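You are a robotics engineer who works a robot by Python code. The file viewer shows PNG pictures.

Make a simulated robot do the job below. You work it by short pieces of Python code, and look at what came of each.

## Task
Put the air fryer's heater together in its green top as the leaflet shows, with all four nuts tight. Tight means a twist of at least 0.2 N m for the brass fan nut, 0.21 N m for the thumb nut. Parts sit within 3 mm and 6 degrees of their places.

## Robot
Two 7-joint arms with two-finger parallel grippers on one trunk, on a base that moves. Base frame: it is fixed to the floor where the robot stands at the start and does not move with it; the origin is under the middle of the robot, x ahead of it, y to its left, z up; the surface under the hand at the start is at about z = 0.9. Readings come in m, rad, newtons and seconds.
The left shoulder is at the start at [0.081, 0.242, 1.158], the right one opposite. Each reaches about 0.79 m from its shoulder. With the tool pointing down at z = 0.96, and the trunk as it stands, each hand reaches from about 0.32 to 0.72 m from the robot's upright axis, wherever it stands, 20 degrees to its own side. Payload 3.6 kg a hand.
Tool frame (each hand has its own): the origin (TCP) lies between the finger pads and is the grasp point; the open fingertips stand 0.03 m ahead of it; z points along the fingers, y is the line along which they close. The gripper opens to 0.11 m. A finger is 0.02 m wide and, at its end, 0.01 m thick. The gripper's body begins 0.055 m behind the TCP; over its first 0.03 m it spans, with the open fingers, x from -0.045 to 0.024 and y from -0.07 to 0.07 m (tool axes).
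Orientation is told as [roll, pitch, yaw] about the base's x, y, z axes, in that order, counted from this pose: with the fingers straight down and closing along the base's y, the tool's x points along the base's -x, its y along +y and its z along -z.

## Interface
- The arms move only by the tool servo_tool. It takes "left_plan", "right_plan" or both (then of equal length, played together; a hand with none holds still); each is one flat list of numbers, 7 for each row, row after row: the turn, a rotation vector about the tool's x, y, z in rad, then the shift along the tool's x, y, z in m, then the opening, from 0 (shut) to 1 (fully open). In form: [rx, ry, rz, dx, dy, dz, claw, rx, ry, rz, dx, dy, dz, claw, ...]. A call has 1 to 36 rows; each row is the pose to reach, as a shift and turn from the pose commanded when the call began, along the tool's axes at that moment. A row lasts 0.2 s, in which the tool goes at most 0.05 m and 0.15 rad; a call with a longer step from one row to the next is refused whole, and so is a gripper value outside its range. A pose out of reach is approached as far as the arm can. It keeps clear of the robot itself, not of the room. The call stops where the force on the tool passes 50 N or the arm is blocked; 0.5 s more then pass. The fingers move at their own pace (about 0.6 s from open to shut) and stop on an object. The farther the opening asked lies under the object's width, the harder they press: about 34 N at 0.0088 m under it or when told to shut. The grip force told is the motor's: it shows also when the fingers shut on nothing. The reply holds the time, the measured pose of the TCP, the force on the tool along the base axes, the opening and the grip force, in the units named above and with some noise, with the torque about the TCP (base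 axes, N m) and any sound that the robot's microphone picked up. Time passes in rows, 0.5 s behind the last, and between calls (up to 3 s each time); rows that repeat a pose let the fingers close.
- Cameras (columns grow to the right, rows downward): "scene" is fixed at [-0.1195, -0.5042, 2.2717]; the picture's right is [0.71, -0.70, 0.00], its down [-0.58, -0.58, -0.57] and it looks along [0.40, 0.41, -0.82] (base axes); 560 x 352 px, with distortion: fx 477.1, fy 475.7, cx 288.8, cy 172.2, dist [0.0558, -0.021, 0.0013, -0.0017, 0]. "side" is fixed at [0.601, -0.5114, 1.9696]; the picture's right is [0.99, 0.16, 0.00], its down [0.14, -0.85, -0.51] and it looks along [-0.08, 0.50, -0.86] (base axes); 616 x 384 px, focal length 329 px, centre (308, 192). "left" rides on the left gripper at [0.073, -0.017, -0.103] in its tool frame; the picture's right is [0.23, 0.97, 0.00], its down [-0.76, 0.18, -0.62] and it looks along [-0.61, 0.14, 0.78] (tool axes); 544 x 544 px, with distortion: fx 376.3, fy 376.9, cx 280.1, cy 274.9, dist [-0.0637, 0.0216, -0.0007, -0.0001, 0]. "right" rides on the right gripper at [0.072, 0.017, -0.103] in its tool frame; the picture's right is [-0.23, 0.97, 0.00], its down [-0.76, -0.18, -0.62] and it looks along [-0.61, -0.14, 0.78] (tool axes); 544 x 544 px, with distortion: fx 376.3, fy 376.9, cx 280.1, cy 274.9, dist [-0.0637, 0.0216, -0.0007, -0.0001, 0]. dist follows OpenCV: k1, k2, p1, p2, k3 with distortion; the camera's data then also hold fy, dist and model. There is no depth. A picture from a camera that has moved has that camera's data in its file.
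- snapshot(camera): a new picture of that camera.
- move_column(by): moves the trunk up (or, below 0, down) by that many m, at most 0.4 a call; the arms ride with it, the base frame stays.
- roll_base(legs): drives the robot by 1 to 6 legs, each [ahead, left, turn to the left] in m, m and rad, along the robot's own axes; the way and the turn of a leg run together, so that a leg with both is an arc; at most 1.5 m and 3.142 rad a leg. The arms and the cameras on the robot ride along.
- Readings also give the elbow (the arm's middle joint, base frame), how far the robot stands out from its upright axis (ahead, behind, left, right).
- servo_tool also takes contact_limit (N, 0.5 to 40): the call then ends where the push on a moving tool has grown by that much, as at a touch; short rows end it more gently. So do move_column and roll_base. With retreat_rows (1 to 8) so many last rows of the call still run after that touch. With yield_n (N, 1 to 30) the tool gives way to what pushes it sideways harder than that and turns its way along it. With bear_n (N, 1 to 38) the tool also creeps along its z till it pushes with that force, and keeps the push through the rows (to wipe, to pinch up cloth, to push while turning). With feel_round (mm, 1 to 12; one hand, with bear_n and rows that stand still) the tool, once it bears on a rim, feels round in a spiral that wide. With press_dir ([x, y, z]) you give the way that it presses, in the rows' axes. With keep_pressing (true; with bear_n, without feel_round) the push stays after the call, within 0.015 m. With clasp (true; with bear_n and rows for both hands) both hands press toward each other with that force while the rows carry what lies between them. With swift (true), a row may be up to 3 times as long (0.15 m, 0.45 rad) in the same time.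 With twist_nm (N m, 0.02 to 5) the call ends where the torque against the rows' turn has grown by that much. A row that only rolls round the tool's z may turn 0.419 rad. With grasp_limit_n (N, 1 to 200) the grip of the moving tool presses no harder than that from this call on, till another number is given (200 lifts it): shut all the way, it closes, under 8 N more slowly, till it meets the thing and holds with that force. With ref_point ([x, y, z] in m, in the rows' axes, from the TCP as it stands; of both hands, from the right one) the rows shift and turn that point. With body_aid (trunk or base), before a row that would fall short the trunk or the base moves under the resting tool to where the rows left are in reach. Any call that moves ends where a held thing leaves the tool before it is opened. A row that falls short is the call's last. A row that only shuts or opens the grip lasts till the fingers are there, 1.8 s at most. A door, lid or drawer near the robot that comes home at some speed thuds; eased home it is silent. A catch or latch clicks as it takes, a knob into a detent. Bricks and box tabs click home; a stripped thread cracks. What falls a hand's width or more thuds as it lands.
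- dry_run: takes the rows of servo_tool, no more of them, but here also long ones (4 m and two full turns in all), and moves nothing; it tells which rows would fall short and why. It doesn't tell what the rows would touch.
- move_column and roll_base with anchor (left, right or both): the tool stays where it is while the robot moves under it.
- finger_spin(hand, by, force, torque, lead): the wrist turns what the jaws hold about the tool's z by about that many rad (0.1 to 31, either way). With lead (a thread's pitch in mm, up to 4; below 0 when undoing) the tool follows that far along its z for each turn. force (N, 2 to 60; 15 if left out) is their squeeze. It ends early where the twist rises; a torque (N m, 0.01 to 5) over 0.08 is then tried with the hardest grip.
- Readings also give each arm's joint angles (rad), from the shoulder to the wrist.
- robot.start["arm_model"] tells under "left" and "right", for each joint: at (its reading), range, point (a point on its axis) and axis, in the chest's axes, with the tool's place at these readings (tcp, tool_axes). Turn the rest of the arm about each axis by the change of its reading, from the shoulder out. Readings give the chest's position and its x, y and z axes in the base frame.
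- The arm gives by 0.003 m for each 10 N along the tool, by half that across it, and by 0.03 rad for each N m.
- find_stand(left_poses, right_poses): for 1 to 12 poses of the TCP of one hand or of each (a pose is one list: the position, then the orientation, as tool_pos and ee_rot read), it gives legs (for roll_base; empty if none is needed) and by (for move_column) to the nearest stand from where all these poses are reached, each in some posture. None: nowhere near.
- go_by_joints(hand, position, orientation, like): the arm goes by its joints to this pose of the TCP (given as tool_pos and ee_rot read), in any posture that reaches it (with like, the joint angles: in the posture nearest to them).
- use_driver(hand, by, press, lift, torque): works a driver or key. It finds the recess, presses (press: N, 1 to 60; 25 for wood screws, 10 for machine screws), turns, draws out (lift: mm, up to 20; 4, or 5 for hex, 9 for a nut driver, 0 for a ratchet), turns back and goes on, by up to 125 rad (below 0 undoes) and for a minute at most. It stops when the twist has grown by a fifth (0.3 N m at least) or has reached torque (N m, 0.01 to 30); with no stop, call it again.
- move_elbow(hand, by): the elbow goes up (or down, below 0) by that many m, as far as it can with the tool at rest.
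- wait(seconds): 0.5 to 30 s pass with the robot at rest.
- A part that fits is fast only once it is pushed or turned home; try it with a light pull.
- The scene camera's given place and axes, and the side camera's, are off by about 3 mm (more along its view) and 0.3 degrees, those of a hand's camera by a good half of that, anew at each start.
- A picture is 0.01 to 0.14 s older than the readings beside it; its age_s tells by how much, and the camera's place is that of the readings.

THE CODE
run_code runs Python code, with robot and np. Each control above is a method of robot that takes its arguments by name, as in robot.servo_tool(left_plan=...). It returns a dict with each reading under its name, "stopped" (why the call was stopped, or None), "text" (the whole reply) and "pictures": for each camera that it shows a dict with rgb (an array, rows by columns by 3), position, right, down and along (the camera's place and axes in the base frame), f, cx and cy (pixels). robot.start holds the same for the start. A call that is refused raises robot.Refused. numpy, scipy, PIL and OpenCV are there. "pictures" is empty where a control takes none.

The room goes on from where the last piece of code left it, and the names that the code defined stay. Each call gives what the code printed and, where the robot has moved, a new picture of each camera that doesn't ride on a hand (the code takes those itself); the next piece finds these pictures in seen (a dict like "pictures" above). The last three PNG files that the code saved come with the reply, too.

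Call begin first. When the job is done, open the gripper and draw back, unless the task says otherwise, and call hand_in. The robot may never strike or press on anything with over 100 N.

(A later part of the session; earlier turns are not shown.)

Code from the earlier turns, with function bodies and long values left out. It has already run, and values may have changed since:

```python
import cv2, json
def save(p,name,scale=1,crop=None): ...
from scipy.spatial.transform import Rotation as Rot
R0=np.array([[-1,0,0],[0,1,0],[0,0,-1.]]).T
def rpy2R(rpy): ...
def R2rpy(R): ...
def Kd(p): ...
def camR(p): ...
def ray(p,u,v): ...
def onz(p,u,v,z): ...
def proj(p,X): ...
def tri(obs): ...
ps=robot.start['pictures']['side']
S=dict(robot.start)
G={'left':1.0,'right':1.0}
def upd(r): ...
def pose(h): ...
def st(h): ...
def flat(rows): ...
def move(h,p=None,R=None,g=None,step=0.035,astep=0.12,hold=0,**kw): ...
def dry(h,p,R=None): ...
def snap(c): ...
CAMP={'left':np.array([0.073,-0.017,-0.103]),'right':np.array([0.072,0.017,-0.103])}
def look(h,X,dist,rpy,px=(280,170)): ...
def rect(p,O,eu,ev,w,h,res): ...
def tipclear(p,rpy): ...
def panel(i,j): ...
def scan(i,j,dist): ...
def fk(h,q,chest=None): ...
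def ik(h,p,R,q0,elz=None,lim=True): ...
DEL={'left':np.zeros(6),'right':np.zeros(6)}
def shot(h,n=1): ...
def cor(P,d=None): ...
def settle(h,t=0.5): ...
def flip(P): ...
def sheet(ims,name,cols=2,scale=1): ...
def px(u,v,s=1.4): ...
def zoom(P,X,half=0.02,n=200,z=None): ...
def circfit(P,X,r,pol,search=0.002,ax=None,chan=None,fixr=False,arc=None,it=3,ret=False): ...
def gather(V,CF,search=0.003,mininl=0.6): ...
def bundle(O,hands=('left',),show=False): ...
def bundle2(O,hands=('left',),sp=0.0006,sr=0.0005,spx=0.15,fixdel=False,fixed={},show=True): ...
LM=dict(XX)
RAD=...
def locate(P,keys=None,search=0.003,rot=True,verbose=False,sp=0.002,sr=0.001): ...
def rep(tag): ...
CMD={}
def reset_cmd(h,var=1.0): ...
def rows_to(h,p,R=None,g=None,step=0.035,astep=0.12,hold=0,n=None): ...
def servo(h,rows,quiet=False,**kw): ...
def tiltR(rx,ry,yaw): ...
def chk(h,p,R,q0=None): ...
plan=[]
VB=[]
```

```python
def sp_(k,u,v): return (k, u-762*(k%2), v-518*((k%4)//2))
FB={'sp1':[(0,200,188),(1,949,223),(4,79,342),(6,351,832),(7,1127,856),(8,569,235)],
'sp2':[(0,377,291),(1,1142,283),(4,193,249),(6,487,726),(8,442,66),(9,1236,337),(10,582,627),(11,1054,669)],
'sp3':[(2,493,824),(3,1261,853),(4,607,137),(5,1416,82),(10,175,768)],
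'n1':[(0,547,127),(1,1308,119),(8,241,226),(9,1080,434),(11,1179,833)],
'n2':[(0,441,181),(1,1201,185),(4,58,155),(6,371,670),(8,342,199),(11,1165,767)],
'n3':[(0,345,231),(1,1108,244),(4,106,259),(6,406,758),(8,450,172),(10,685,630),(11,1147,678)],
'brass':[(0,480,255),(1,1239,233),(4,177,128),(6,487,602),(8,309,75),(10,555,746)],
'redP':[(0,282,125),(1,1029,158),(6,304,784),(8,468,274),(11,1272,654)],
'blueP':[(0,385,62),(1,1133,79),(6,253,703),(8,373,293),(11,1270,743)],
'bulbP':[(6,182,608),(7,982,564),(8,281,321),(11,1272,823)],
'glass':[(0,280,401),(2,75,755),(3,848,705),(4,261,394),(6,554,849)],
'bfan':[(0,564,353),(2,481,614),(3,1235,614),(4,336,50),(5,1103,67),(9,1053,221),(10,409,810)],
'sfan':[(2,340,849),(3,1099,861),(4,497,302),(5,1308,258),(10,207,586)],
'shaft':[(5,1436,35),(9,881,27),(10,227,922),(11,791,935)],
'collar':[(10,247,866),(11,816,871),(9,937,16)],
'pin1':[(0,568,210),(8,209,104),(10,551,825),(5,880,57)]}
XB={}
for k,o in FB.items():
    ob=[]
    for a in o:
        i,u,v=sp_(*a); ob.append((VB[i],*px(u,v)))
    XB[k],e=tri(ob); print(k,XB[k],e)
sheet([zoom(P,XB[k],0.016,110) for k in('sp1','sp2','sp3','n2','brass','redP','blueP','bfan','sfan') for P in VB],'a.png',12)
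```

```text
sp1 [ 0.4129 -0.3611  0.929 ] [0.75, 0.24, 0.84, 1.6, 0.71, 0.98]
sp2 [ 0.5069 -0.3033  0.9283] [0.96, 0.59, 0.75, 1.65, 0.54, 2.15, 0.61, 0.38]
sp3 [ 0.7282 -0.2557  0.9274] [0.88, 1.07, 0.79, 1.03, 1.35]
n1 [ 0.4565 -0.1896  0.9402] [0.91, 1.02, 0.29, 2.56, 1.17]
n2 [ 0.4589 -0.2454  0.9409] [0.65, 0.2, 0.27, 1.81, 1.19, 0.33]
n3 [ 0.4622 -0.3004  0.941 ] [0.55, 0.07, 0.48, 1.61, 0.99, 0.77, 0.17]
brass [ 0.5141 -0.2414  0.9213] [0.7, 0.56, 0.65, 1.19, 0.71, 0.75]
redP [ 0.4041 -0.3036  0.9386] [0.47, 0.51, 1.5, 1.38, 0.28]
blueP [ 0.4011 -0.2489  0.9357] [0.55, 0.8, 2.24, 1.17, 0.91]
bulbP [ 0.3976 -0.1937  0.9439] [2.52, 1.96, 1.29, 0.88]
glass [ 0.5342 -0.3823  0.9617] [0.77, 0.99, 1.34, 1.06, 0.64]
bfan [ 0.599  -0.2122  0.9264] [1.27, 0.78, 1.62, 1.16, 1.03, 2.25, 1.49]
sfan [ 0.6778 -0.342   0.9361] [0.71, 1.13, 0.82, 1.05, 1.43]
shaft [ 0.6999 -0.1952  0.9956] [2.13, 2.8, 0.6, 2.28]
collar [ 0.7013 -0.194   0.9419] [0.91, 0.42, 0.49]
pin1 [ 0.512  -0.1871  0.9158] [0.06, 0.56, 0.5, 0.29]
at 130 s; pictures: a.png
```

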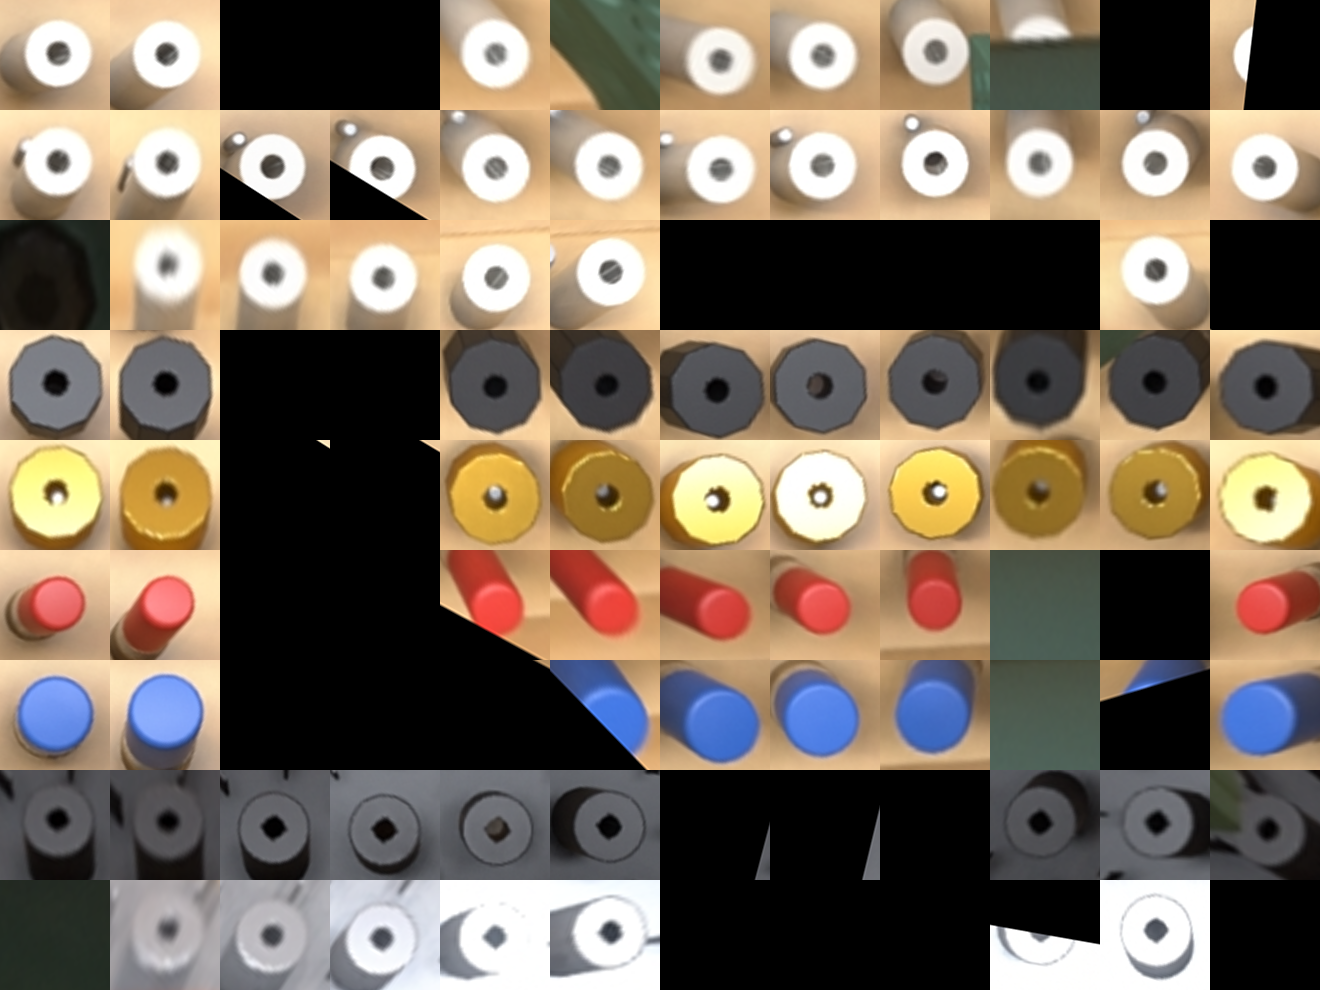

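```python
CB={}
for k in('sp1','sp2','sp3'): CB[k]=(XB[k],0.0034,1); CB[k+'O']=(XB[k],0.0094,-1)
for k in('n1','n2','n3'): CB[k]=(XB[k],0.0036,1)
CB['brass']=(XB['brass'],0.0034,1); CB['bfan']=(XB['bfan'],0.0033,1); CB['sfan']=(XB['sfan'],0.0032,1)
OR=gather(VB,CB,search=0.002,mininl=0.55)
D,XR,dv=bundle2(OR,hands=('right',))
for i in sorted(dv): print(i,np.round(dv[i]*1000,2))
for k in XR: print(k,XR[k])
```

```text
sp1 [(0, 3.46), (1, 3.3), (4, 3.17), (6, 3.29), (7, 3.39), (8, 3.45)]
sp1O [(0, 9.55), (1, 9.67), (4, 9.81), (6, 9.63), (7, 9.62), (8, 9.52)]
sp2 [(0, 3.32), (1, 3.25), (2, 3.48), (3, 3.46), (4, 3.28), (5, 3.28), (6, 3.31), (7, 3.4), (8, 3.4), (9, 3.34), (10, 3.4), (11, 3.36)]
sp2O [(0, 9.77), (1, 9.84), (2, 9.46), (3, 9.58), (4, 9.75), (5, 9.73), (6, 9.75), (7, 9.69), (8, 9.61), (9, 9.66), (10, 9.63), (11, 9.62)]
sp3 [(1, 2.69), (2, 3.14), (3, 3.19), (4, 3.35), (5, 3.41), (10, 3.24)]
sp3O [(1, 10.18), (2, 9.7), (3, 9.71), (4, 9.75), (5, 9.8), (10, 9.8)]
n1 [(0, 3.69), (1, 3.6), (6, 3.72), (8, 3.39), (9, 2.99), (11, 3.15)]
n2 [(0, 3.6), (1, 3.51), (4, 3.33), (5, 3.25), (6, 3.48), (7, 3.83), (8, 3.64), (9, 3.19), (10, 3.32), (11, 3.29)]
n3 [(0, 3.58), (1, 3.4), (4, 3.3), (5, 3.14), (6, 3.34), (7, 3.66), (8, 3.76), (9, 3.2), (10, 3.37), (11, 3.58)]
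brass [(0, 3.71), (1, 3.27), (4, 3.5), (5, 3.39), (6, 3.76), (7, 3.55), (8, 3.64), (9, 3.27), (10, 3.51), (11, 3.42)]
bfan [(0, 3.07), (1, 3.0), (2, 3.17), (3, 3.2), (4, 3.35), (5, 3.23), (9, 3.17), (10, 3.14), (11, 3.03)]
sfan [(1, 2.85), (2, 3.03), (3, 3.18), (4, 3.03), (5, 3.11), (10, 3.19)]
rms px 0.07312057222032979 med 0.04240486764874163 cost 48.26722153678908
del [ 0.9703  1.7288 -1.3775  0.3355 -0.7699 -2.3639] +- [0.29   0.743  0.85   0.5645 1.1542 1.1263]
('right', 0) [-0.82  0.25 -0.86 -0.05  0.36  0.21]
('right', 1) [-0.29  0.31 -0.04 -0.07  0.13  0.47]
('right', 2) [ 0.41 -0.67  0.43 -0.1  -0.1   0.05]
('right', 3) [ 0.36 -0.51  1.05 -0.1  -0.03  0.12]
('right', 4) [ 0.44  1.    0.65 -0.03 -0.18 -1.24]
('right', 5) [-0.44  0.51 -0.56 -0.01  0.1  -0.31]
('right', 6) [ 0.94 -0.08 -1.24  0.12 -0.2   0.35]
('right', 7) [-0.17 -0.72 -0.62  0.07  0.04  0.17]
('right', 8) [-0.08  0.59  0.75  0.06 -0.02  0.19]
('right', 9) [-0.85 -0.86 -0.35 -0.13  0.09 -0.03]
('right', 10) [-0.46  0.19 -0.11  0.2   0.05  0.11]
('right', 11) [ 0.95 -0.02  0.91  0.16 -0.12 -0.08]
sp1 [ 0.4133 -0.3613  0.931 ]
sp1O [ 0.4133 -0.3613  0.9309]
sp2 [ 0.507 -0.303  0.931]
sp2O [ 0.507 -0.303  0.931]
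sp3 [ 0.7283 -0.2552  0.9306]
sp3O [ 0.7282 -0.2552  0.9307]
n1 [ 0.4558 -0.1898  0.943 ]
n2 [ 0.459  -0.2449  0.9431]
n3 [ 0.4623 -0.2999  0.9431]
brass [ 0.514  -0.241   0.9235]
bfan [ 0.5987 -0.2122  0.929 ]
sfan [ 0.6784 -0.3414  0.9387]
at 130 s; pictures: none, as the robot has not moved
```

```python
DEL['right']=D['right']; LM.update(XR)
for k in('sp1','sp2','sp3'): RAD[k]=(0.00335,1); RAD[k+'O']=(0.00965,-1)
for k in('n1','n2','n3'): RAD[k]=(0.0035,1)
RAD['brass']=(0.0035,1); RAD['bfan']=(0.00315,1); RAD['sfan']=(0.0031,1)
def grip(h,g,n=1,**kw): return servo(h,[[0,0,0,0,0,0,g]]*n,**kw)
def t2w(P,pt): return P['tool'][0]+np.array(pt)@P['tool'][1].T
def draw(P,pts,scale=3,crop=None,lines=(),col=(255,0,255),gamma=1):
    P=cor(P); im=P['rgb']
    if gamma!=1: im=(255*(im/255.)**gamma).astype(np.uint8)
    x0,y0,x1,y1=[int(c) for c in (crop or (0,0,im.shape[1],im.shape[0]))]
    M=np.array([[scale,0,(0.5-x0)*scale-0.5],[0,scale,(0.5-y0)*scale-0.5]],float)
    im=cv2.warpAffine(im,M,(int((x1-x0)*scale),int((y1-y0)*scale)),flags=cv2.INTER_CUBIC)
    T=lambda X:((proj(P,X)-[x0,y0]+0.5)*scale-0.5)
    if len(pts):
        for u,v in T(pts): cv2.circle(im,(int(u*16),int(v*16)),24,col,-1,cv2.LINE_AA,4)
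    for L in lines: cv2.polylines(im,[(T(L)*16).astype(np.int32)],False,col,1,cv2.LINE_AA,4)
    return im
def circ(X,r,e1=(1,0,0),e2=(0,1,0)):
    t=np.linspace(0,2*np.pi,49); return np.array(X)+r*(np.cos(t)[:,None]*np.array(e1)+np.sin(t)[:,None]*np.array(e2))
move('right',[0.5,-0.25,1.1],tiltR(0,0,-1.6),astep=0.14)
ims=[];VG=[]
for g in(1,0.5,0.2,0):
    grip('right',g,2); P=shot('right'); w=S['right_grip_width']; VG.append(P); print(w,S['right_grip_force'])
    L=[t2w(P,[[-.01,s*w/2,0],[-.01,s*w/2,.03],[.01,s*w/2,.03],[.01,s*w/2,0],[-.01,s*w/2,0]]) for s in(1,-1)]
    ims.append(draw(P,[],2.2,(110,120,450,350),L,gamma=0.6))
sheet(ims,'a.png',2)
grip('right',1)
```

```text
0.1098 0.0
0.0555 0.1
0.0216 0.2
0.0 26.0
at 139 s; pictures: scene, side, a.png
```

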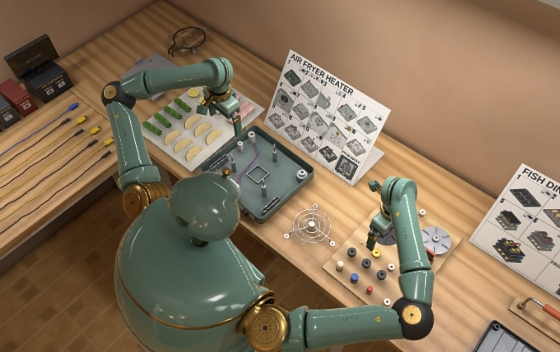

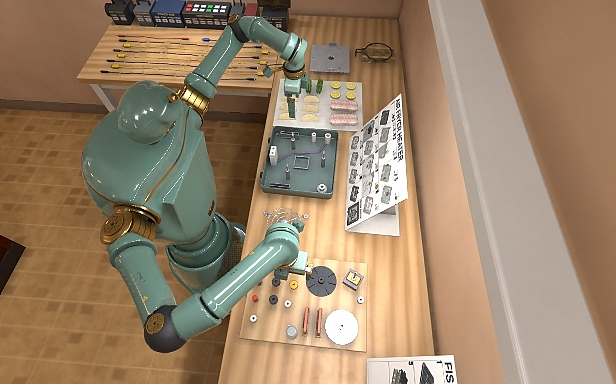

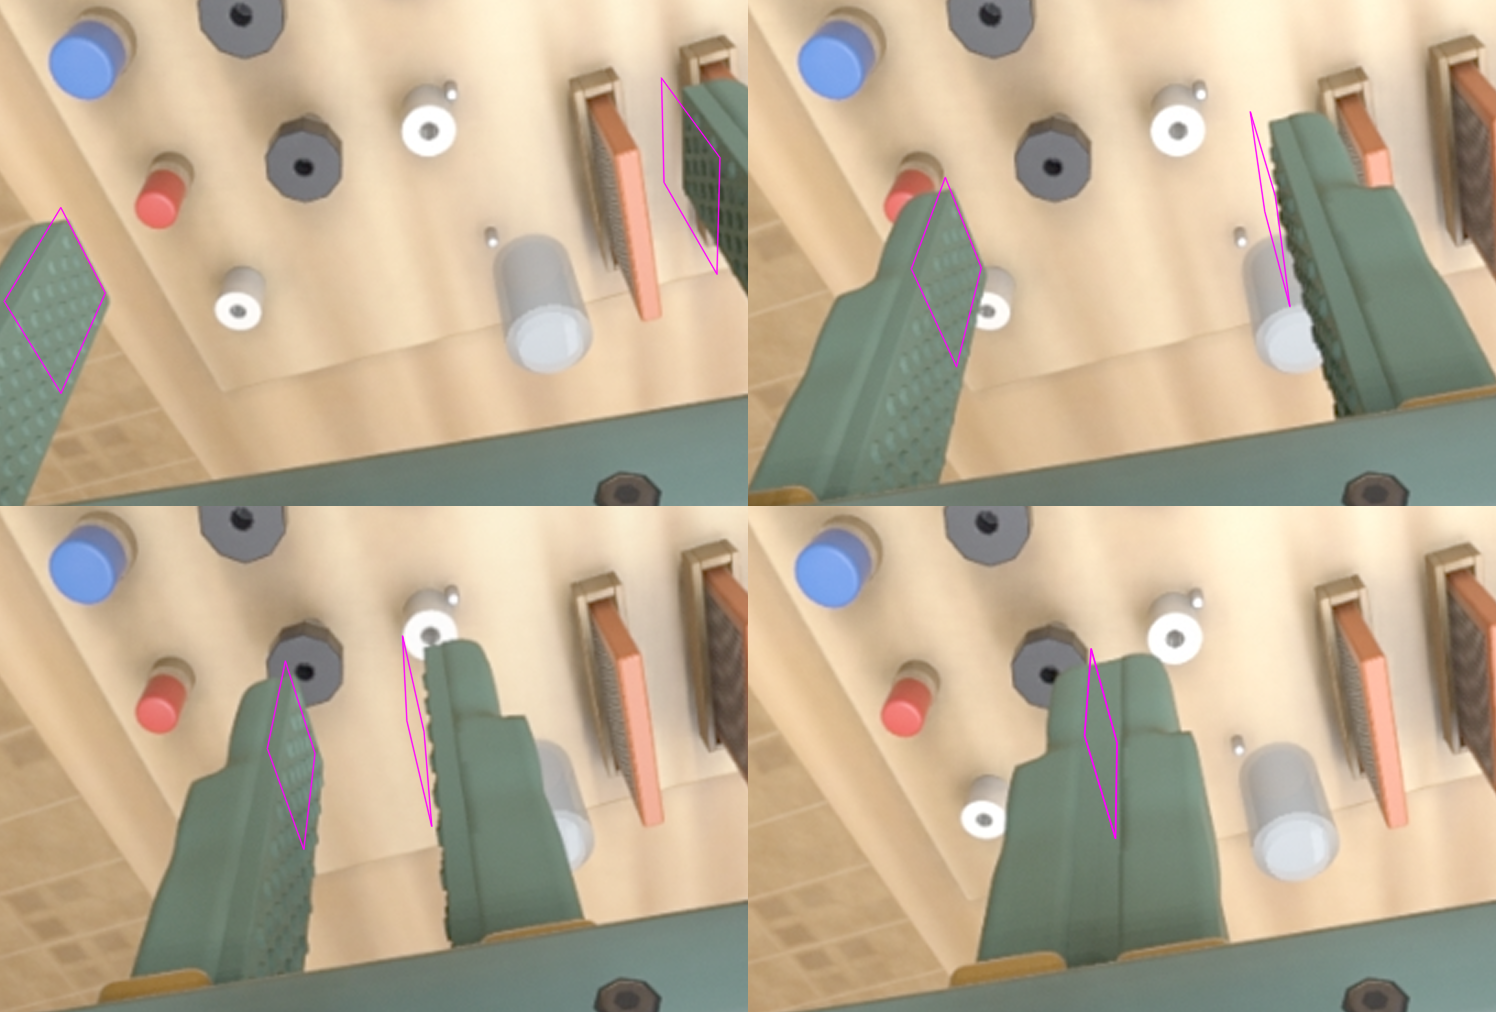

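```python
def fs(h,pts):
    r=robot.find_stand(**{h+'_poses':[list(map(float,p))+[0,0,float(y)] for p,y in pts]}); return r['text']
near=[([0.398,-0.194,0.96],-1.5),([0.404,-0.304,0.96],-1.5),([0.534,-0.382,0.97],-1.5),([0.6,-0.34,0.98],-1.5)]
top=[([0.541,0.363,0.99],-1.5),([0.541,0.363,1.08],-1.5),([0.385,0.36,0.99],-1.5),([0.551,0.119,0.99],-1.5)]
far=[([0.728,-0.255,0.945],-1.5),([0.678,-0.341,0.955],-1.5),([0.728,-0.255,1.08],-1.5)]
print(fs('right',near+top)); print(fs('right',far)); print(fs('right',far+[([0.454,0.237,1.1],-1.5),([0.409,0.309,1.05],-1.5),([0.454,0.237,0.96],-1.5)])); print(fs('right',near+top+far))
print(fs('left',[([0.717,0.97,0.96],0),([0.717,0.97,1.08],0)])); print(fs('left',[([0.49,0.887,0.95],0),([0.49,0.887,1.08],0)]))
print(S['stands out'],S['chest position'])
```

```text
legs: [[0.15, 0.225, 0.0], [0.0, 0.0, 0.262]]
by: 0.1
legs: [[0.225, 0.0, 0.0]]
by: 0.1
legs: [[0.075, 0.0, 0.0], [0.0, 0.0, 0.524]]
by: 0.0
legs: [[0.15, 0.075, 0.0], [0.0, 0.0, 1.047]]
by: 0.2
legs: None
by: None
legs: [[0.075, 0.375, 0.0]]
by: 0.0
[0.57, 0.282, 0.58, 0.52] [0.0591, 0.0006, 1.1713]
at 139 s; pictures: scene, side
```

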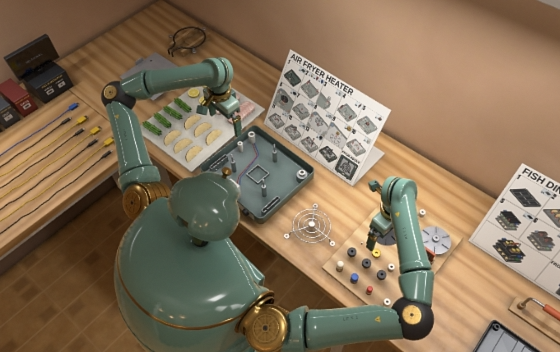

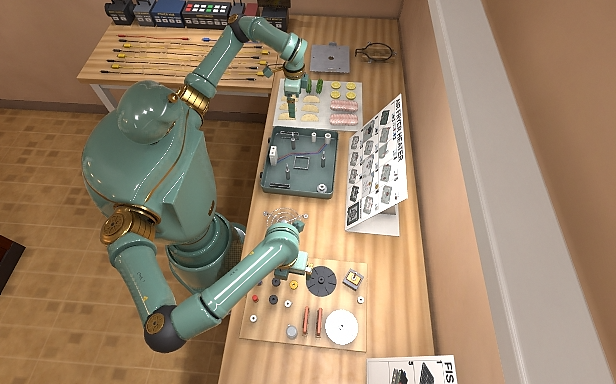

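```python
def vside(P,X,z0=0.9,z1=0.97,half=0.025,res=0.0002,grid=True,gamma=1):
    P=cor(P); X=np.array(X,float); d=X-P['position']; d[2]=0; d/=np.linalg.norm(d); e=np.array([d[1],-d[0],0])
    im=rect(P,np.array([X[0],X[1],z1])-e*half,e,np.array([0,0,-1.]),2*half-1e-9,z1-z0-1e-9,res)
    if gamma!=1: im=(255*(im/255.)**gamma).astype(np.uint8)
    im=np.ascontiguousarray(im)
    if grid:
        for z in np.arange(np.ceil(z0*200)/200,z1,0.005):
            v=int(round((z1-z)/res)); big=abs(z*100-round(z*100))<1e-3
            cv2.line(im,(0,v),(14 if big else 7,v),(255,0,255),1); cv2.line(im,(int(half/res)-3,v),(int(half/res)+3,v),(255,0,255),1)
            if big: cv2.putText(im,'%d'%round(z*1000),(15,v+4),0,0.35,(255,0,255),1)
        for a in np.arange(-0.02,0.0201,0.005): u=int(round((half+a)/res)); cv2.line(im,(u,0),(u,8),(255,0,255),1)
    return im
plan=[]
for C,yaw,tl,d in(([0.41,-0.25,0.93],-0.9,0.55,0.25),([0.43,-0.27,0.93],-0.35,0.5,0.26),([0.64,-0.22,0.94],-1.0,0.5,0.26)):
    R=Rot.from_euler('z',yaw).as_matrix()@rpy2R([0,-tl,0]); p=look('right',C,d,R2rpy(R),(280,160)); plan.append((p,R))
    q,e,el=chk('right',p,R,[2.0,0.9,-1.6,2,-2.1,1.8,-2.6-yaw]); print(p,p+R@CAMP['right'],q,round(e,4),el)
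```

```text
[ 0.3609 -0.1827  1.0305] [ 0.3026 -0.0819  1.0807] [ 2.1484  0.5482 -1.8593  2.445  -2.3883  2.2088 -1.1946] 0.0 [ 0.3385 -0.3797  1.2743]
[ 0.3509 -0.2367  1.041 ] [ 0.251  -0.1821  1.0968] [ 1.569   0.9246 -1.1507  2.5133 -2.8623  2.7261 -2.4509] 0.223 [ 0.2866 -0.4741  1.1462]
[ 0.5972 -0.1456  1.051 ] [ 0.5507 -0.0417  1.1068] [ 2.064   0.2636 -1.9268  1.365  -2.2931  1.9709 -1.7465] 0.0 [ 0.3731 -0.2959  1.2592]
at 139 s; pictures: none, as the robot has not moved
```

```python
VS=[]
for p,R in (plan[0],plan[2]):
    print(dry('right',p,R)); move('right',p,R); settle('right'); VS.append(shot('right',3))
DK={}
def relocate(P,keys,**kw):
    """returns a picture whose camera place is corrected by the landmarks"""
    o=locate(P,keys,**kw)
    if o is None: print('no landmarks'); return P
    Q=dict(P); tp,tR=P['tool']; dR=Rot.from_rotvec(o[3:]).as_matrix()
    Q['pos0']=tp+dR@(P['pos0']-tp)+o[:3]; Q['R0']=dR@P['R0']; Q['tool']=(tp+o[:3],dR@tR); Q['off']=o; return cor(Q)
BK=['sp1','sp1O','sp2','sp2O','sp3','sp3O','n1','n2','n3','brass','bfan','sfan']
VS=[relocate(P,BK,verbose=True,sp=0.0007) for P in VS]; VB=[relocate(P,BK,sp=0.0007) for P in VB]
for P in VS: print(P['off'])
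sheet([P['rgb'][:370] for P in VS],'a.png',2,1.4)
sheet([vside(VS[0],X,0.89,0.97) for X in(XB['bulbP'],XB['blueP'],XB['redP'],LM['n2'],LM['sp2'],LM['brass'])]+[vside(VS[1],X,0.89,0.97) for X in(LM['bfan'],LM['sfan'],LM['sp3'])]+[vside(VS[0],XB['glass'],0.89,0.97)],'b.png',5)
save(vside(VS[1],XB['shaft'],0.88,1.01,0.045,0.00015),'c.png')
```

```text
every row is in reach
every row is in reach
['sp1', 'sp1O', 'sp2', 'sp2O', 'n1', 'n2', 'bfan', 'sfan'] [ 0.11  0.09 -0.02  0.03  0.06  0.09  0.12  0.    0.04 -0.22 -0.09  0.06 -0.15  0.15 -0.03 -0.23]
['sp2', 'sp2O', 'sp3', 'sp3O', 'brass', 'bfan', 'sfan'] [-0.05  0.08 -0.07  0.07 -0.12  0.01  0.07  0.01  0.14 -0.22 -0.04  0.14  0.13 -0.15]
[ 0.0016 -0.0004  0.     -0.001   0.0005  0.0003]
[ 0.001  -0.0002 -0.0002  0.0002 -0.0001  0.    ]
at 145 s; pictures: scene, side, a.png, b.png, c.png
```

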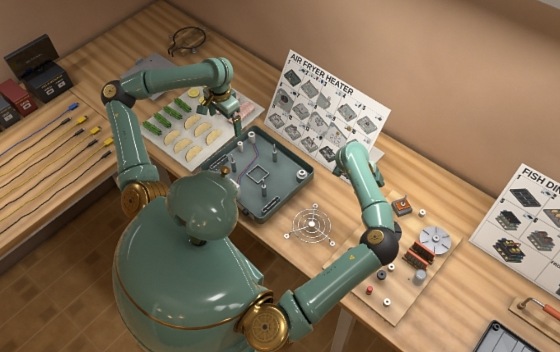

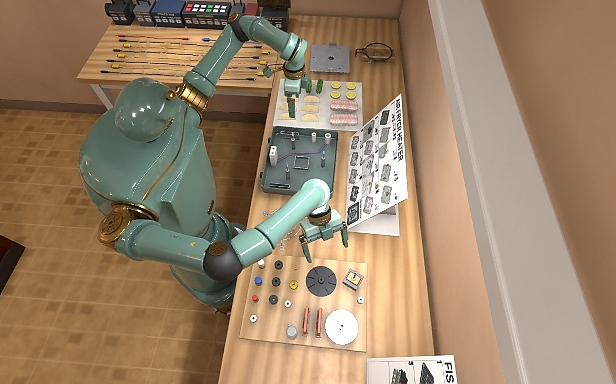

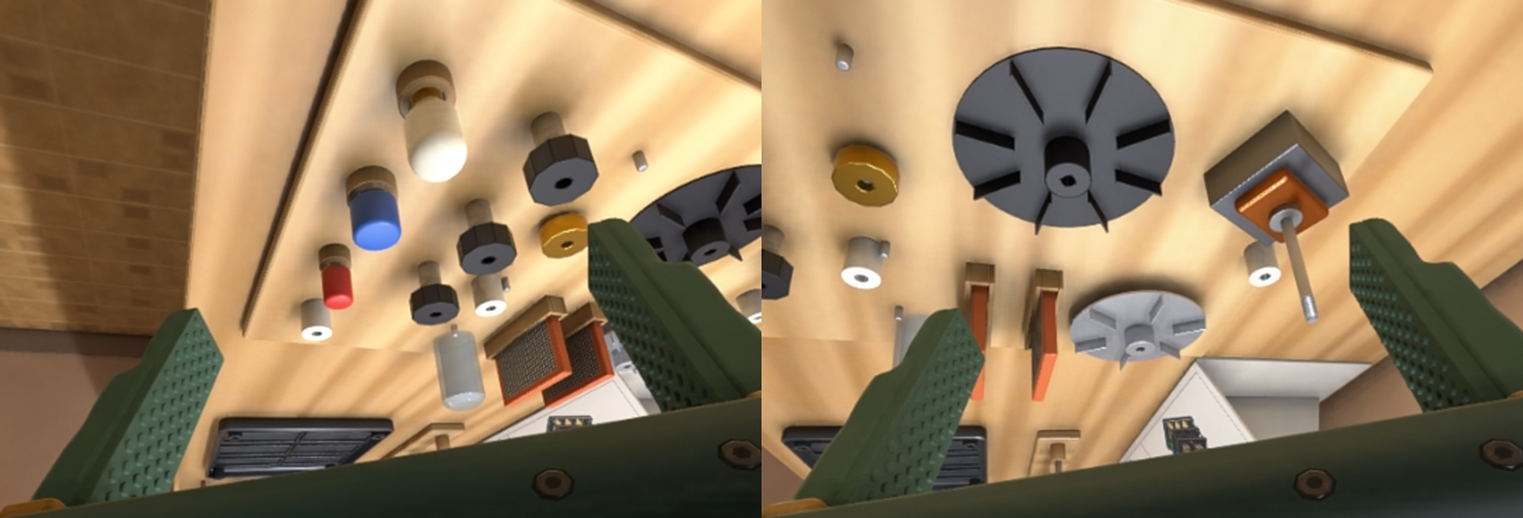

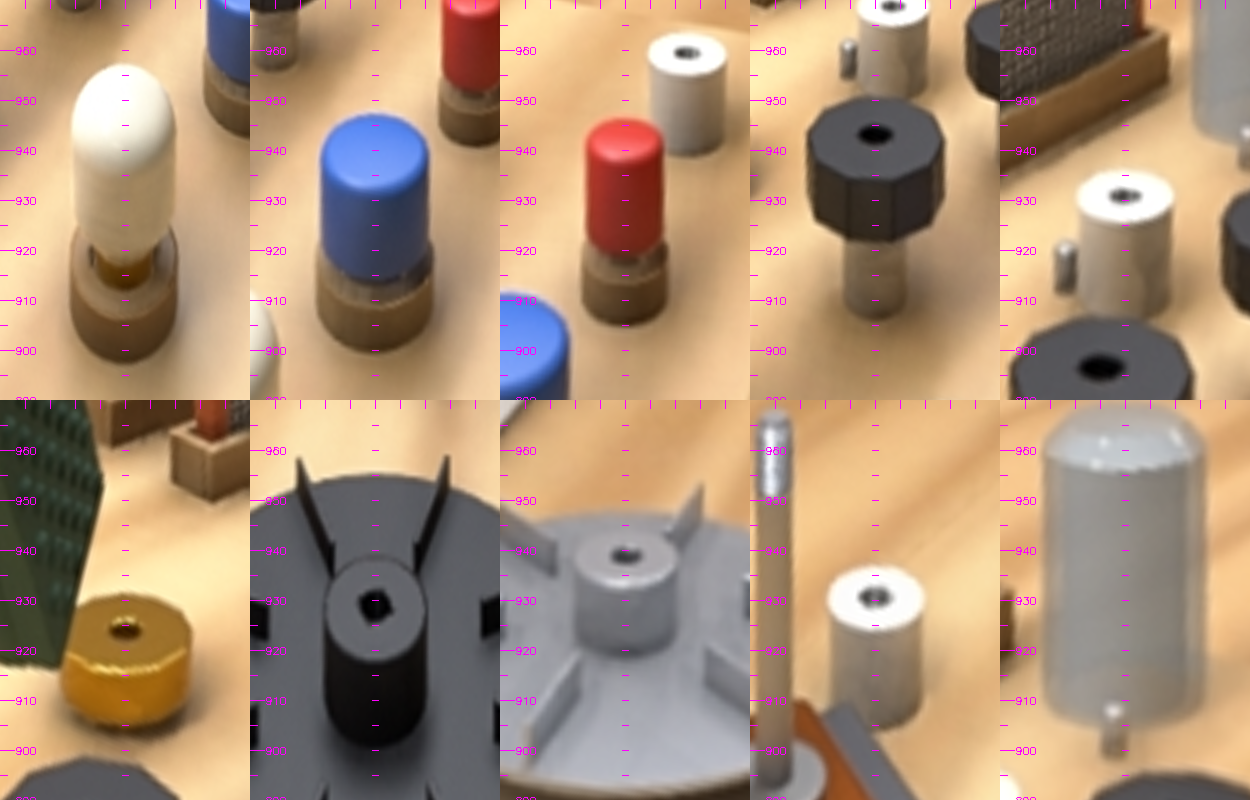

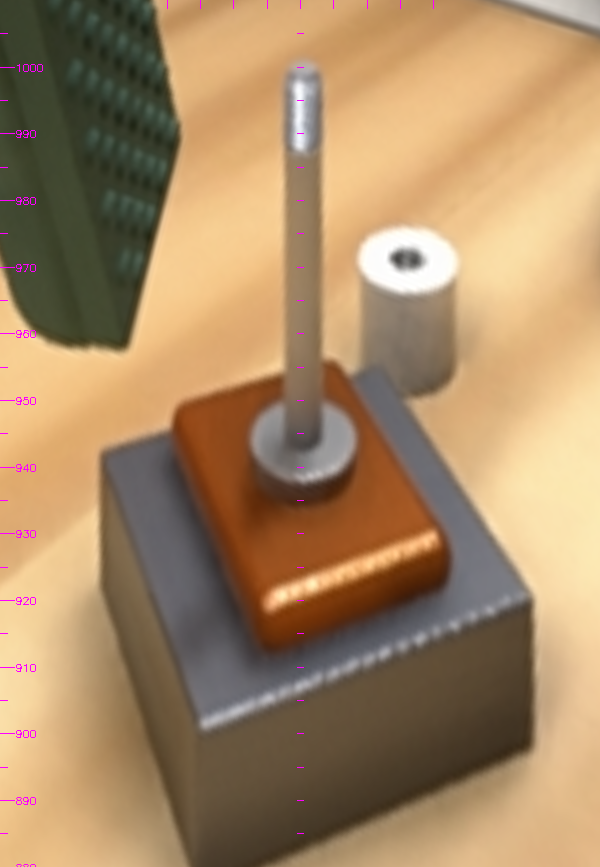

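```python
def cropat(P,X,half):
    P=cor(P); u,v=proj(P,X)[0]; h=half*376/np.linalg.norm(np.array(X)-P['position']); return (u-h,v-h,u+h,v+h),h
def over(P,X,lines,half=0.025,n=260,pts=(),gamma=1):
    c,h=cropat(P,X,half); h=int(round(h)); c=(int(c[0]),int(c[1]),int(c[0])+2*h,int(c[1])+2*h)
    return cv2.resize(draw(P,pts,n/(2*h),c,lines,gamma=gamma),(n,n))
def sph(P,X,r):
    d=np.array(X)-cor(P)['position']; d/=np.linalg.norm(d); a=np.cross(d,[1,0,0]); a/=np.linalg.norm(a); return circ(X,r,a,np.cross(d,a))
PB={'bulb':np.array([0.3977,-0.1933]),'blue':np.array([0.401,-0.2483]),'red':np.array([0.4043,-0.3033])}
Vs=[VS[0],VB[6],VB[7],VB[8],VB[11]]
ims=[over(P,[*PB['bulb'],0.93],[sph(P,[*PB['bulb'],0.944],0.01),circ([*PB['bulb'],0.919],0.0107)]) for P in Vs]
ims+=[over(P,[*PB['blue'],0.93],[circ([*PB['blue'],0.938],0.0107),circ([*PB['blue'],0.922],0.0107)]) for P in Vs]
ims+=[over(P,[*PB['red'],0.93],[circ([*PB['red'],0.941],0.0077),circ([*PB['red'],0.922],0.0077)]) for P in Vs]
sheet(ims,'a.png',5)
```

```text
at 145 s; pictures: a.png
```

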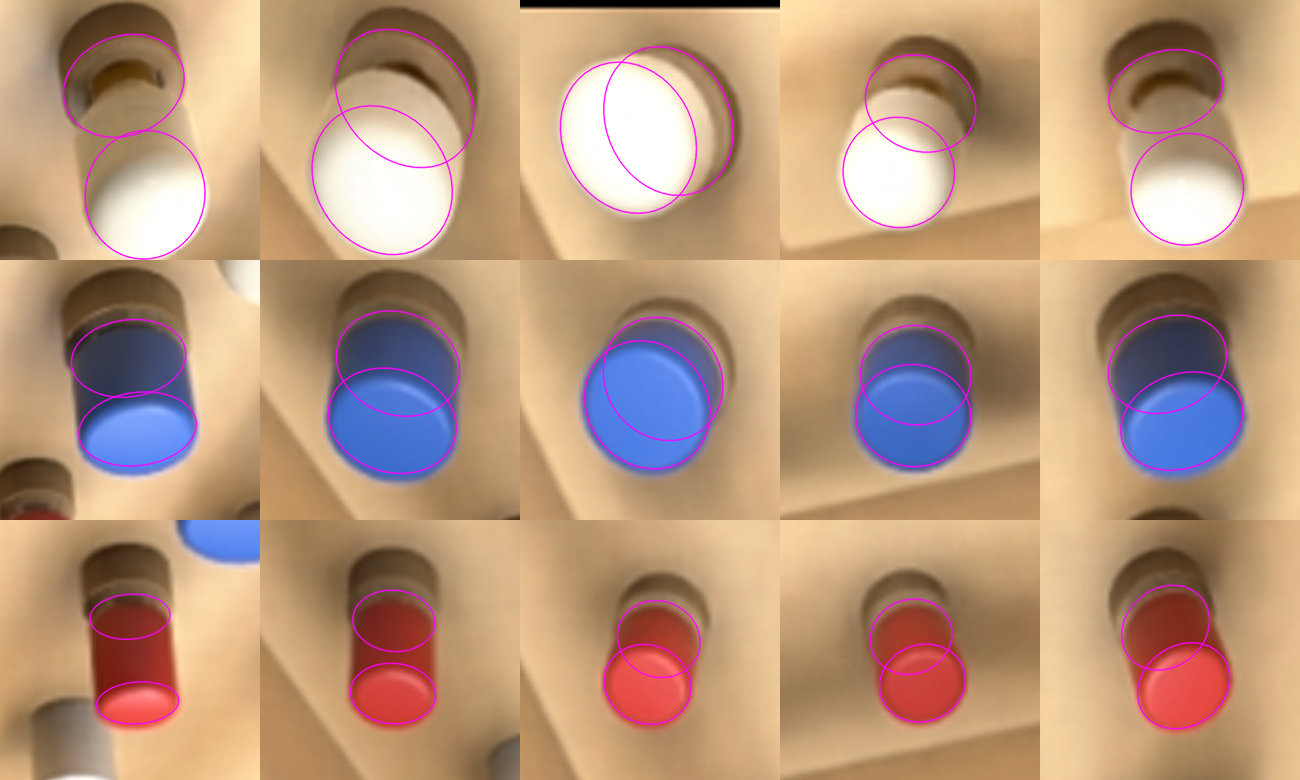

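```python
YOFF={'right':0.0012,'left':0.0}
def Rz(y): return tiltR(0,0,y)
def tcp_for(h,X,R,tip):
    """TCP so that the fingers' middle is over X, tips at height tip"""
    p=np.array([X[0],X[1],tip+0.03])-R@np.array([0,YOFF[h],0]); return p
def inhand(P,scale=3,crop=(170,110,400,340),lines=(),pts=(),gamma=0.8): return draw(P,pts,scale,crop,lines,gamma=gamma)
h='right'; R=Rz(-1.5)
p=tcp_for(h,PB['bulb'],R,0.926)
move(h,[0.55,-0.17,1.09],R)
move(h,p+[0,0,0.06],R,g=0.04/0.11); move(h,p+[0,0,0.035],R)
P=relocate(shot(h),BK,verbose=True); print(P['off']*1000, (P['tool'][0]-p)*1000); st(h)
r=move(h,p,R,step=0.008,contact_limit=5); st(h)
P2=relocate(shot(h),BK,verbose=True); print(P2['off']*1000,(P2['tool'][0]-p)*1000)
sheet([inhand(P),inhand(P2)],'a.png')
```

```text
['n1', 'n2', 'brass'] [ 0.03  0.02 -0.08 -0.02  0.04 -0.01]
[ 0.6578  1.9289  0.6228  0.1366 -0.1421 -0.0828] [ 2.6548  2.5138 36.6228]
right p [ 0.3985 -0.1928  0.992 ] rpy [-0.003 -0.001 -1.501] F [0.2, -1.2, 0.4] M [-0.01, -0.02, 0.02] w 0.0399 gf 0.0 stop None
right p [ 0.3956 -0.194   0.9557] rpy [-0.003 -0.001 -1.501] F [-0.7, 0.0, 0.5] M [0.0, 0.02, -0.01] w 0.0399 gf 0.1 stop None
['n1'] [ 0. -0.]
[ 0.3308  0.8833 -0.3869  0.0024  0.0048  0.0129] [-0.5722  0.2681 -0.6869]
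at 150 s; pictures: scene, side, a.png
```

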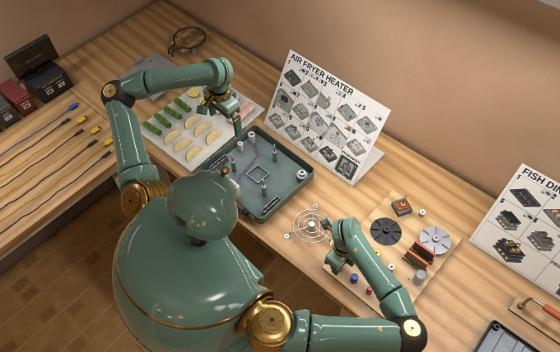

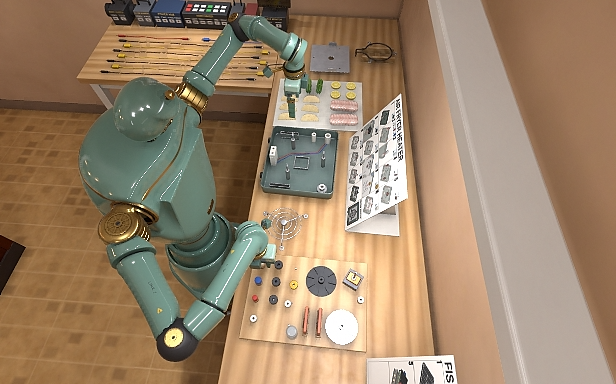

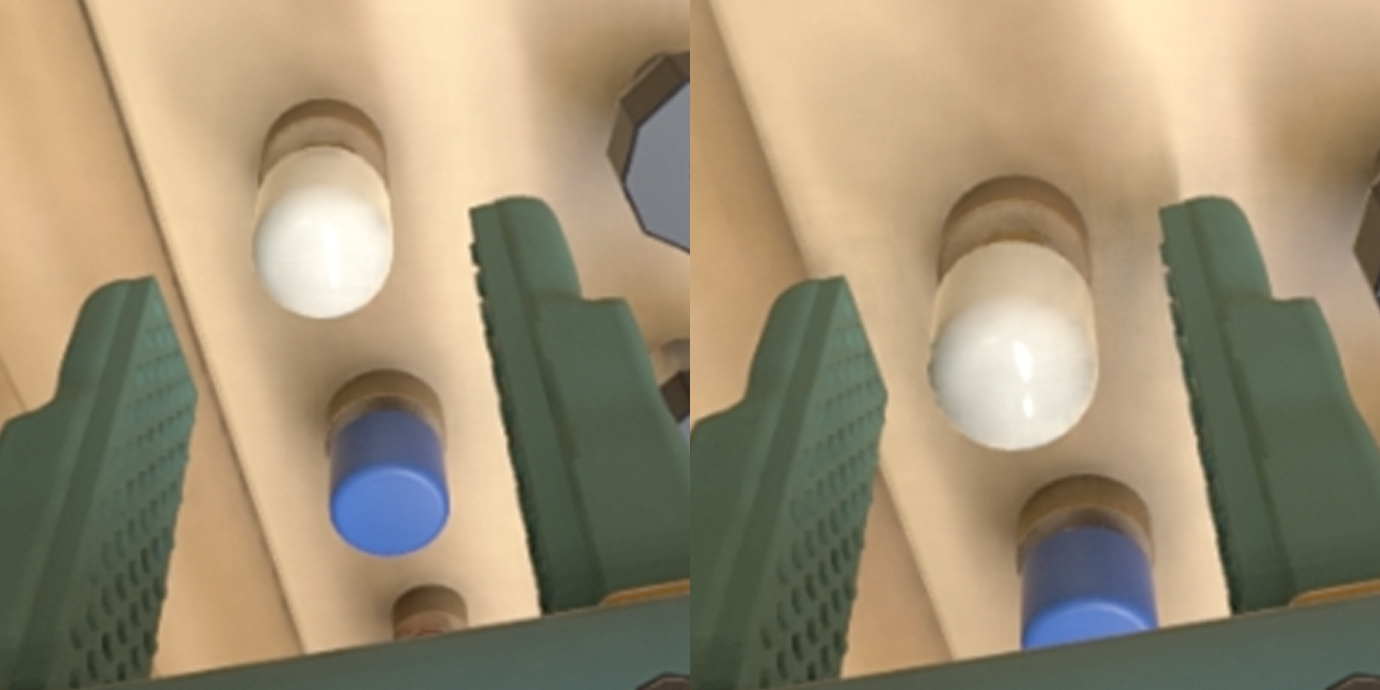

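```python
grip(h,0,1,grasp_limit_n=15); st(h)
Pg=shot(h)
r=move(h,CMD[h][0]+[0,0,0.03],step=0.006,contact_limit=8); st(h)
move(h,CMD[h][0]+[0,0,0.08]); st(h)
Ph=shot(h,2)
def tl(P,off,z,r): return circ(t2w(P,[off[0],off[1],z]),r,P['tool'][1][:,0],P['tool'][1][:,1])
sheet([inhand(Pg),inhand(Ph,lines=[sph(Ph,t2w(Ph,[0,0.0012,0.0113]),0.01),tl(Ph,(0,0.0012),0.047,0.0055)])],'a.png')
```

```text
right p [ 0.3954 -0.1941  0.9561] rpy [-0.003  0.002 -1.498] F [0.1, 0.1, 0.1] M [-0.01, -0.03, 0.02] w 0.0197 gf 12.8 stop None
right p [ 0.3965 -0.1946  0.9876] rpy [-0.003  0.002 -1.499] F [-0.3, -0.1, 0.7] M [0.01, 0.01, 0.02] w 0.0197 gf 12.9 stop None
right p [ 0.3962 -0.1928  1.0658] rpy [-0.003  0.002 -1.498] F [-1.1, -0.3, -0.4] M [-0.02, 0.02, 0.01] w 0.0197 gf 13.4 stop None
at 155 s; pictures: scene, side, a.png
```

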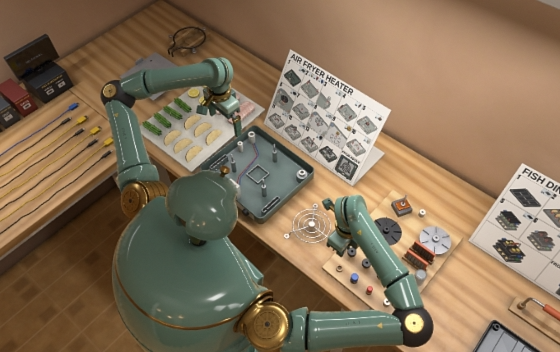

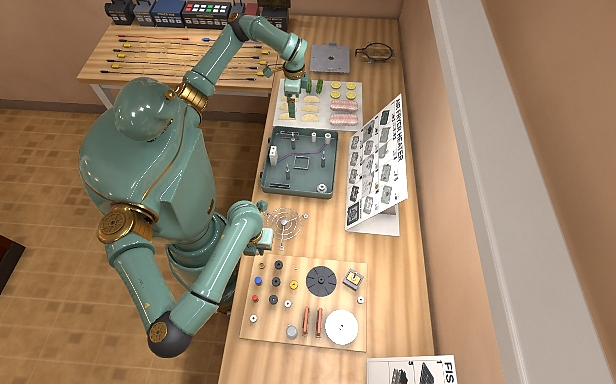

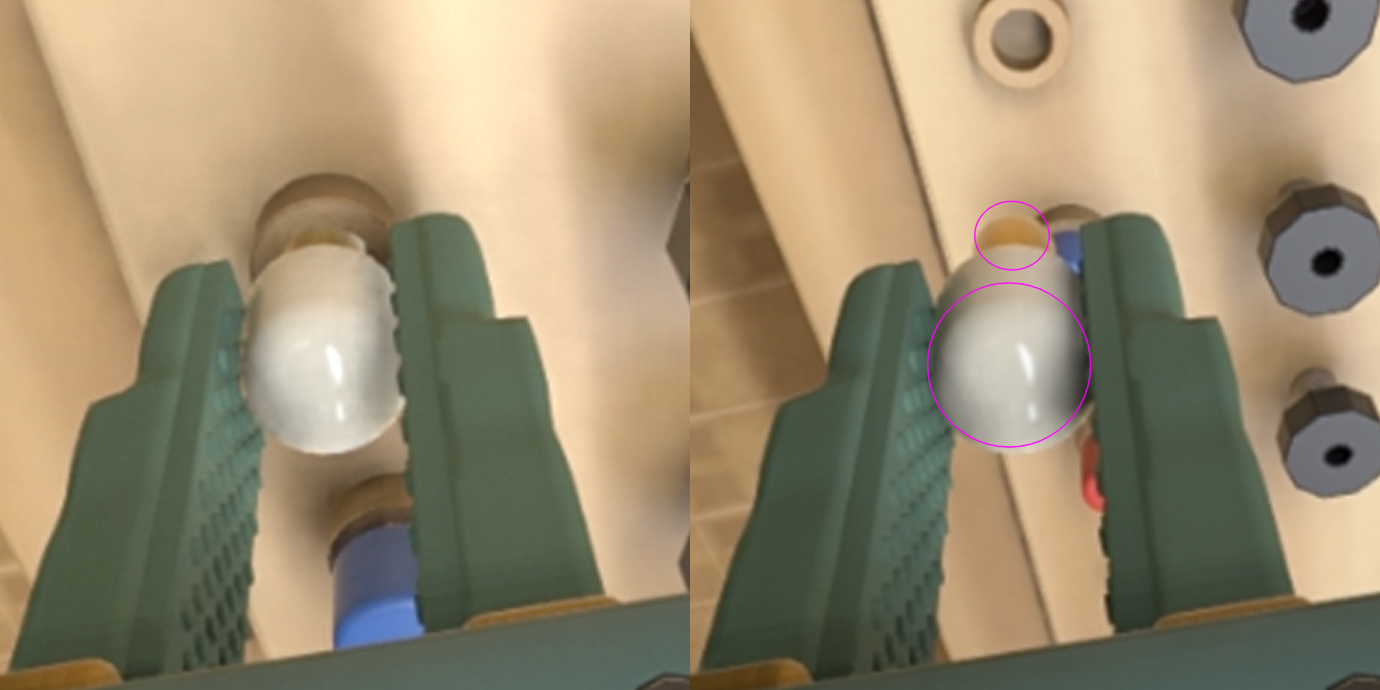

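```python
def goto_base(x,y,th,**kw):
    bx,by,bt=S['robot x, y, heading']; c,s=np.cos(bt),np.sin(bt); dx,dy=x-bx,y-by
    legs=[]
    if np.hypot(dx,dy)>0.004: legs.append([float(c*dx+s*dy),float(-s*dx+c*dy),0.0])
    if abs(th-bt)>0.01: legs.append([0.0,0.0,float(th-bt)])
    if not legs: return
    r=upd(robot.roll_base(legs=legs,**kw)); print('base',S['robot x, y, heading'],r['stopped'],[l for l in r['text'].split('\n') if l.split(':')[0] not in S])
    for h in('left','right'): reset_cmd(h)
    return r
YOFF['right']=0.0016
move(h,[0.42,-0.2,1.11])
goto_base(0,0.2,0.25); st('right'); st('left'); print(S['stands out'])
TK=['bulb','red','redO','blue','blueO','tR','tL','sF','sR','sL']
```

```text
base [-0.0039, 0.1972, 0.252] None []
right p [0.4564 0.1074 1.1101] rpy [-0.004  0.001 -1.248] F [0.1, -0.3, -0.3] M [-0.03, 0.03, -0.01] w 0.0197 gf 13.0 stop None
left p [0.325  0.623  1.1597] rpy [-0.003  0.001  0.257] F [0.5, 0.4, -0.1] M [0.01, -0.03, -0.03] w 0.1098 gf 0.0 stop None
[0.478, 0.304, 0.581, 0.519]
at 158 s; pictures: scene, side
```

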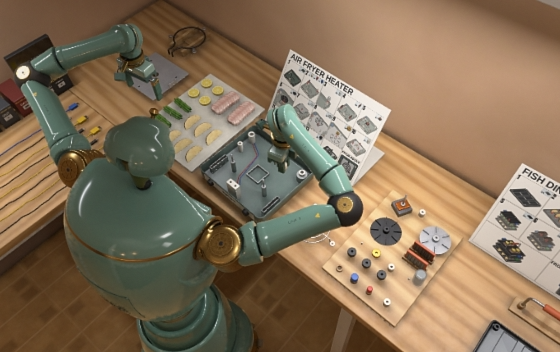

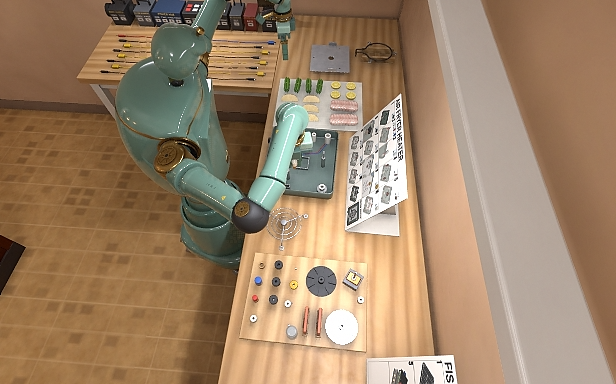

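```python
BIAS={'right':np.zeros(3),'left':np.zeros(3)}
def survey(h,keys,n=4,search=0.004,dz=0.002):
    """mean of (true TCP - commanded TCP) from landmarks, over n small moves"""
    E=[];Ps=[];B=[]
    p0,R,_=CMD[h]; p0=p0.copy(); R=R.copy(); cum=np.zeros(3)
    for k in range(n):
        if k>0:
            d=np.array([0,0,dz*(1 if k%2 else -1)]); servo(h,[[0,0,0]+list(R.T@d/2)+[G[h]],[0,0,0]+list(R.T@d)+[G[h]]]); cum+=d
        P=shot(h); P['pos0']=P['pos0']+BIAS[h]; P['tool']=(P['tool'][0]+BIAS[h],P['tool'][1])
        P=relocate(P,keys,search=search)
        if 'off' in P: E.append(P['tool'][0]-cum); B.append(P['off'][:3]+BIAS[h])
        Ps.append(P)
    E=np.array(E); B=np.array(B); true=E.mean(0)+cum
    print('true-cmd',np.round((E-p0)*1000,1).tolist(),'bias',np.round(B.mean(0)*1000,2))
    BIAS[h]=B.mean(0); CMD[h][0]=true-BIAS[h]; CMD[h][2]=0.05
    return Ps
def aim(h,X,R,off,z):
    """command-frame TCP that puts the held point off (tool frame) over X, TCP at true height z"""
    p=np.array([X[0],X[1],0.])-R@np.array(off,float); p[2]=z; return p-BIAS[h]
R=Rz(-1.25); OFF=np.array([-0.0002,0.0016,0.045])
move(h,aim(h,LM['bulb'],R,OFF,1.08),R); move(h,aim(h,LM['bulb'],R,OFF,1.03),R); st(h)
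Ps=survey(h,['bulb'],4)
sheet([draw(Ps[-1],[],2,(0,0,544,350),[circ(LM['bulb'],0.0062),tl(Ps[-1],OFF,0.045,0.0055)])],'a.png',1)
```

```text
right p [0.5501 0.119  1.0287] rpy [ 0.    -0.003 -1.249] F [0.0, 0.2, -0.1] M [0.0, -0.05, -0.01] w 0.0197 gf 13.3 stop None
true-cmd [[-2.8, 0.6, -1.0], [-1.9, -0.4, 1.2], [-1.0, 2.0, 0.4], [-0.6, 1.6, 1.2]] bias [-2.19  0.51 -0.29]
at 162 s; pictures: scene, side, a.png
```

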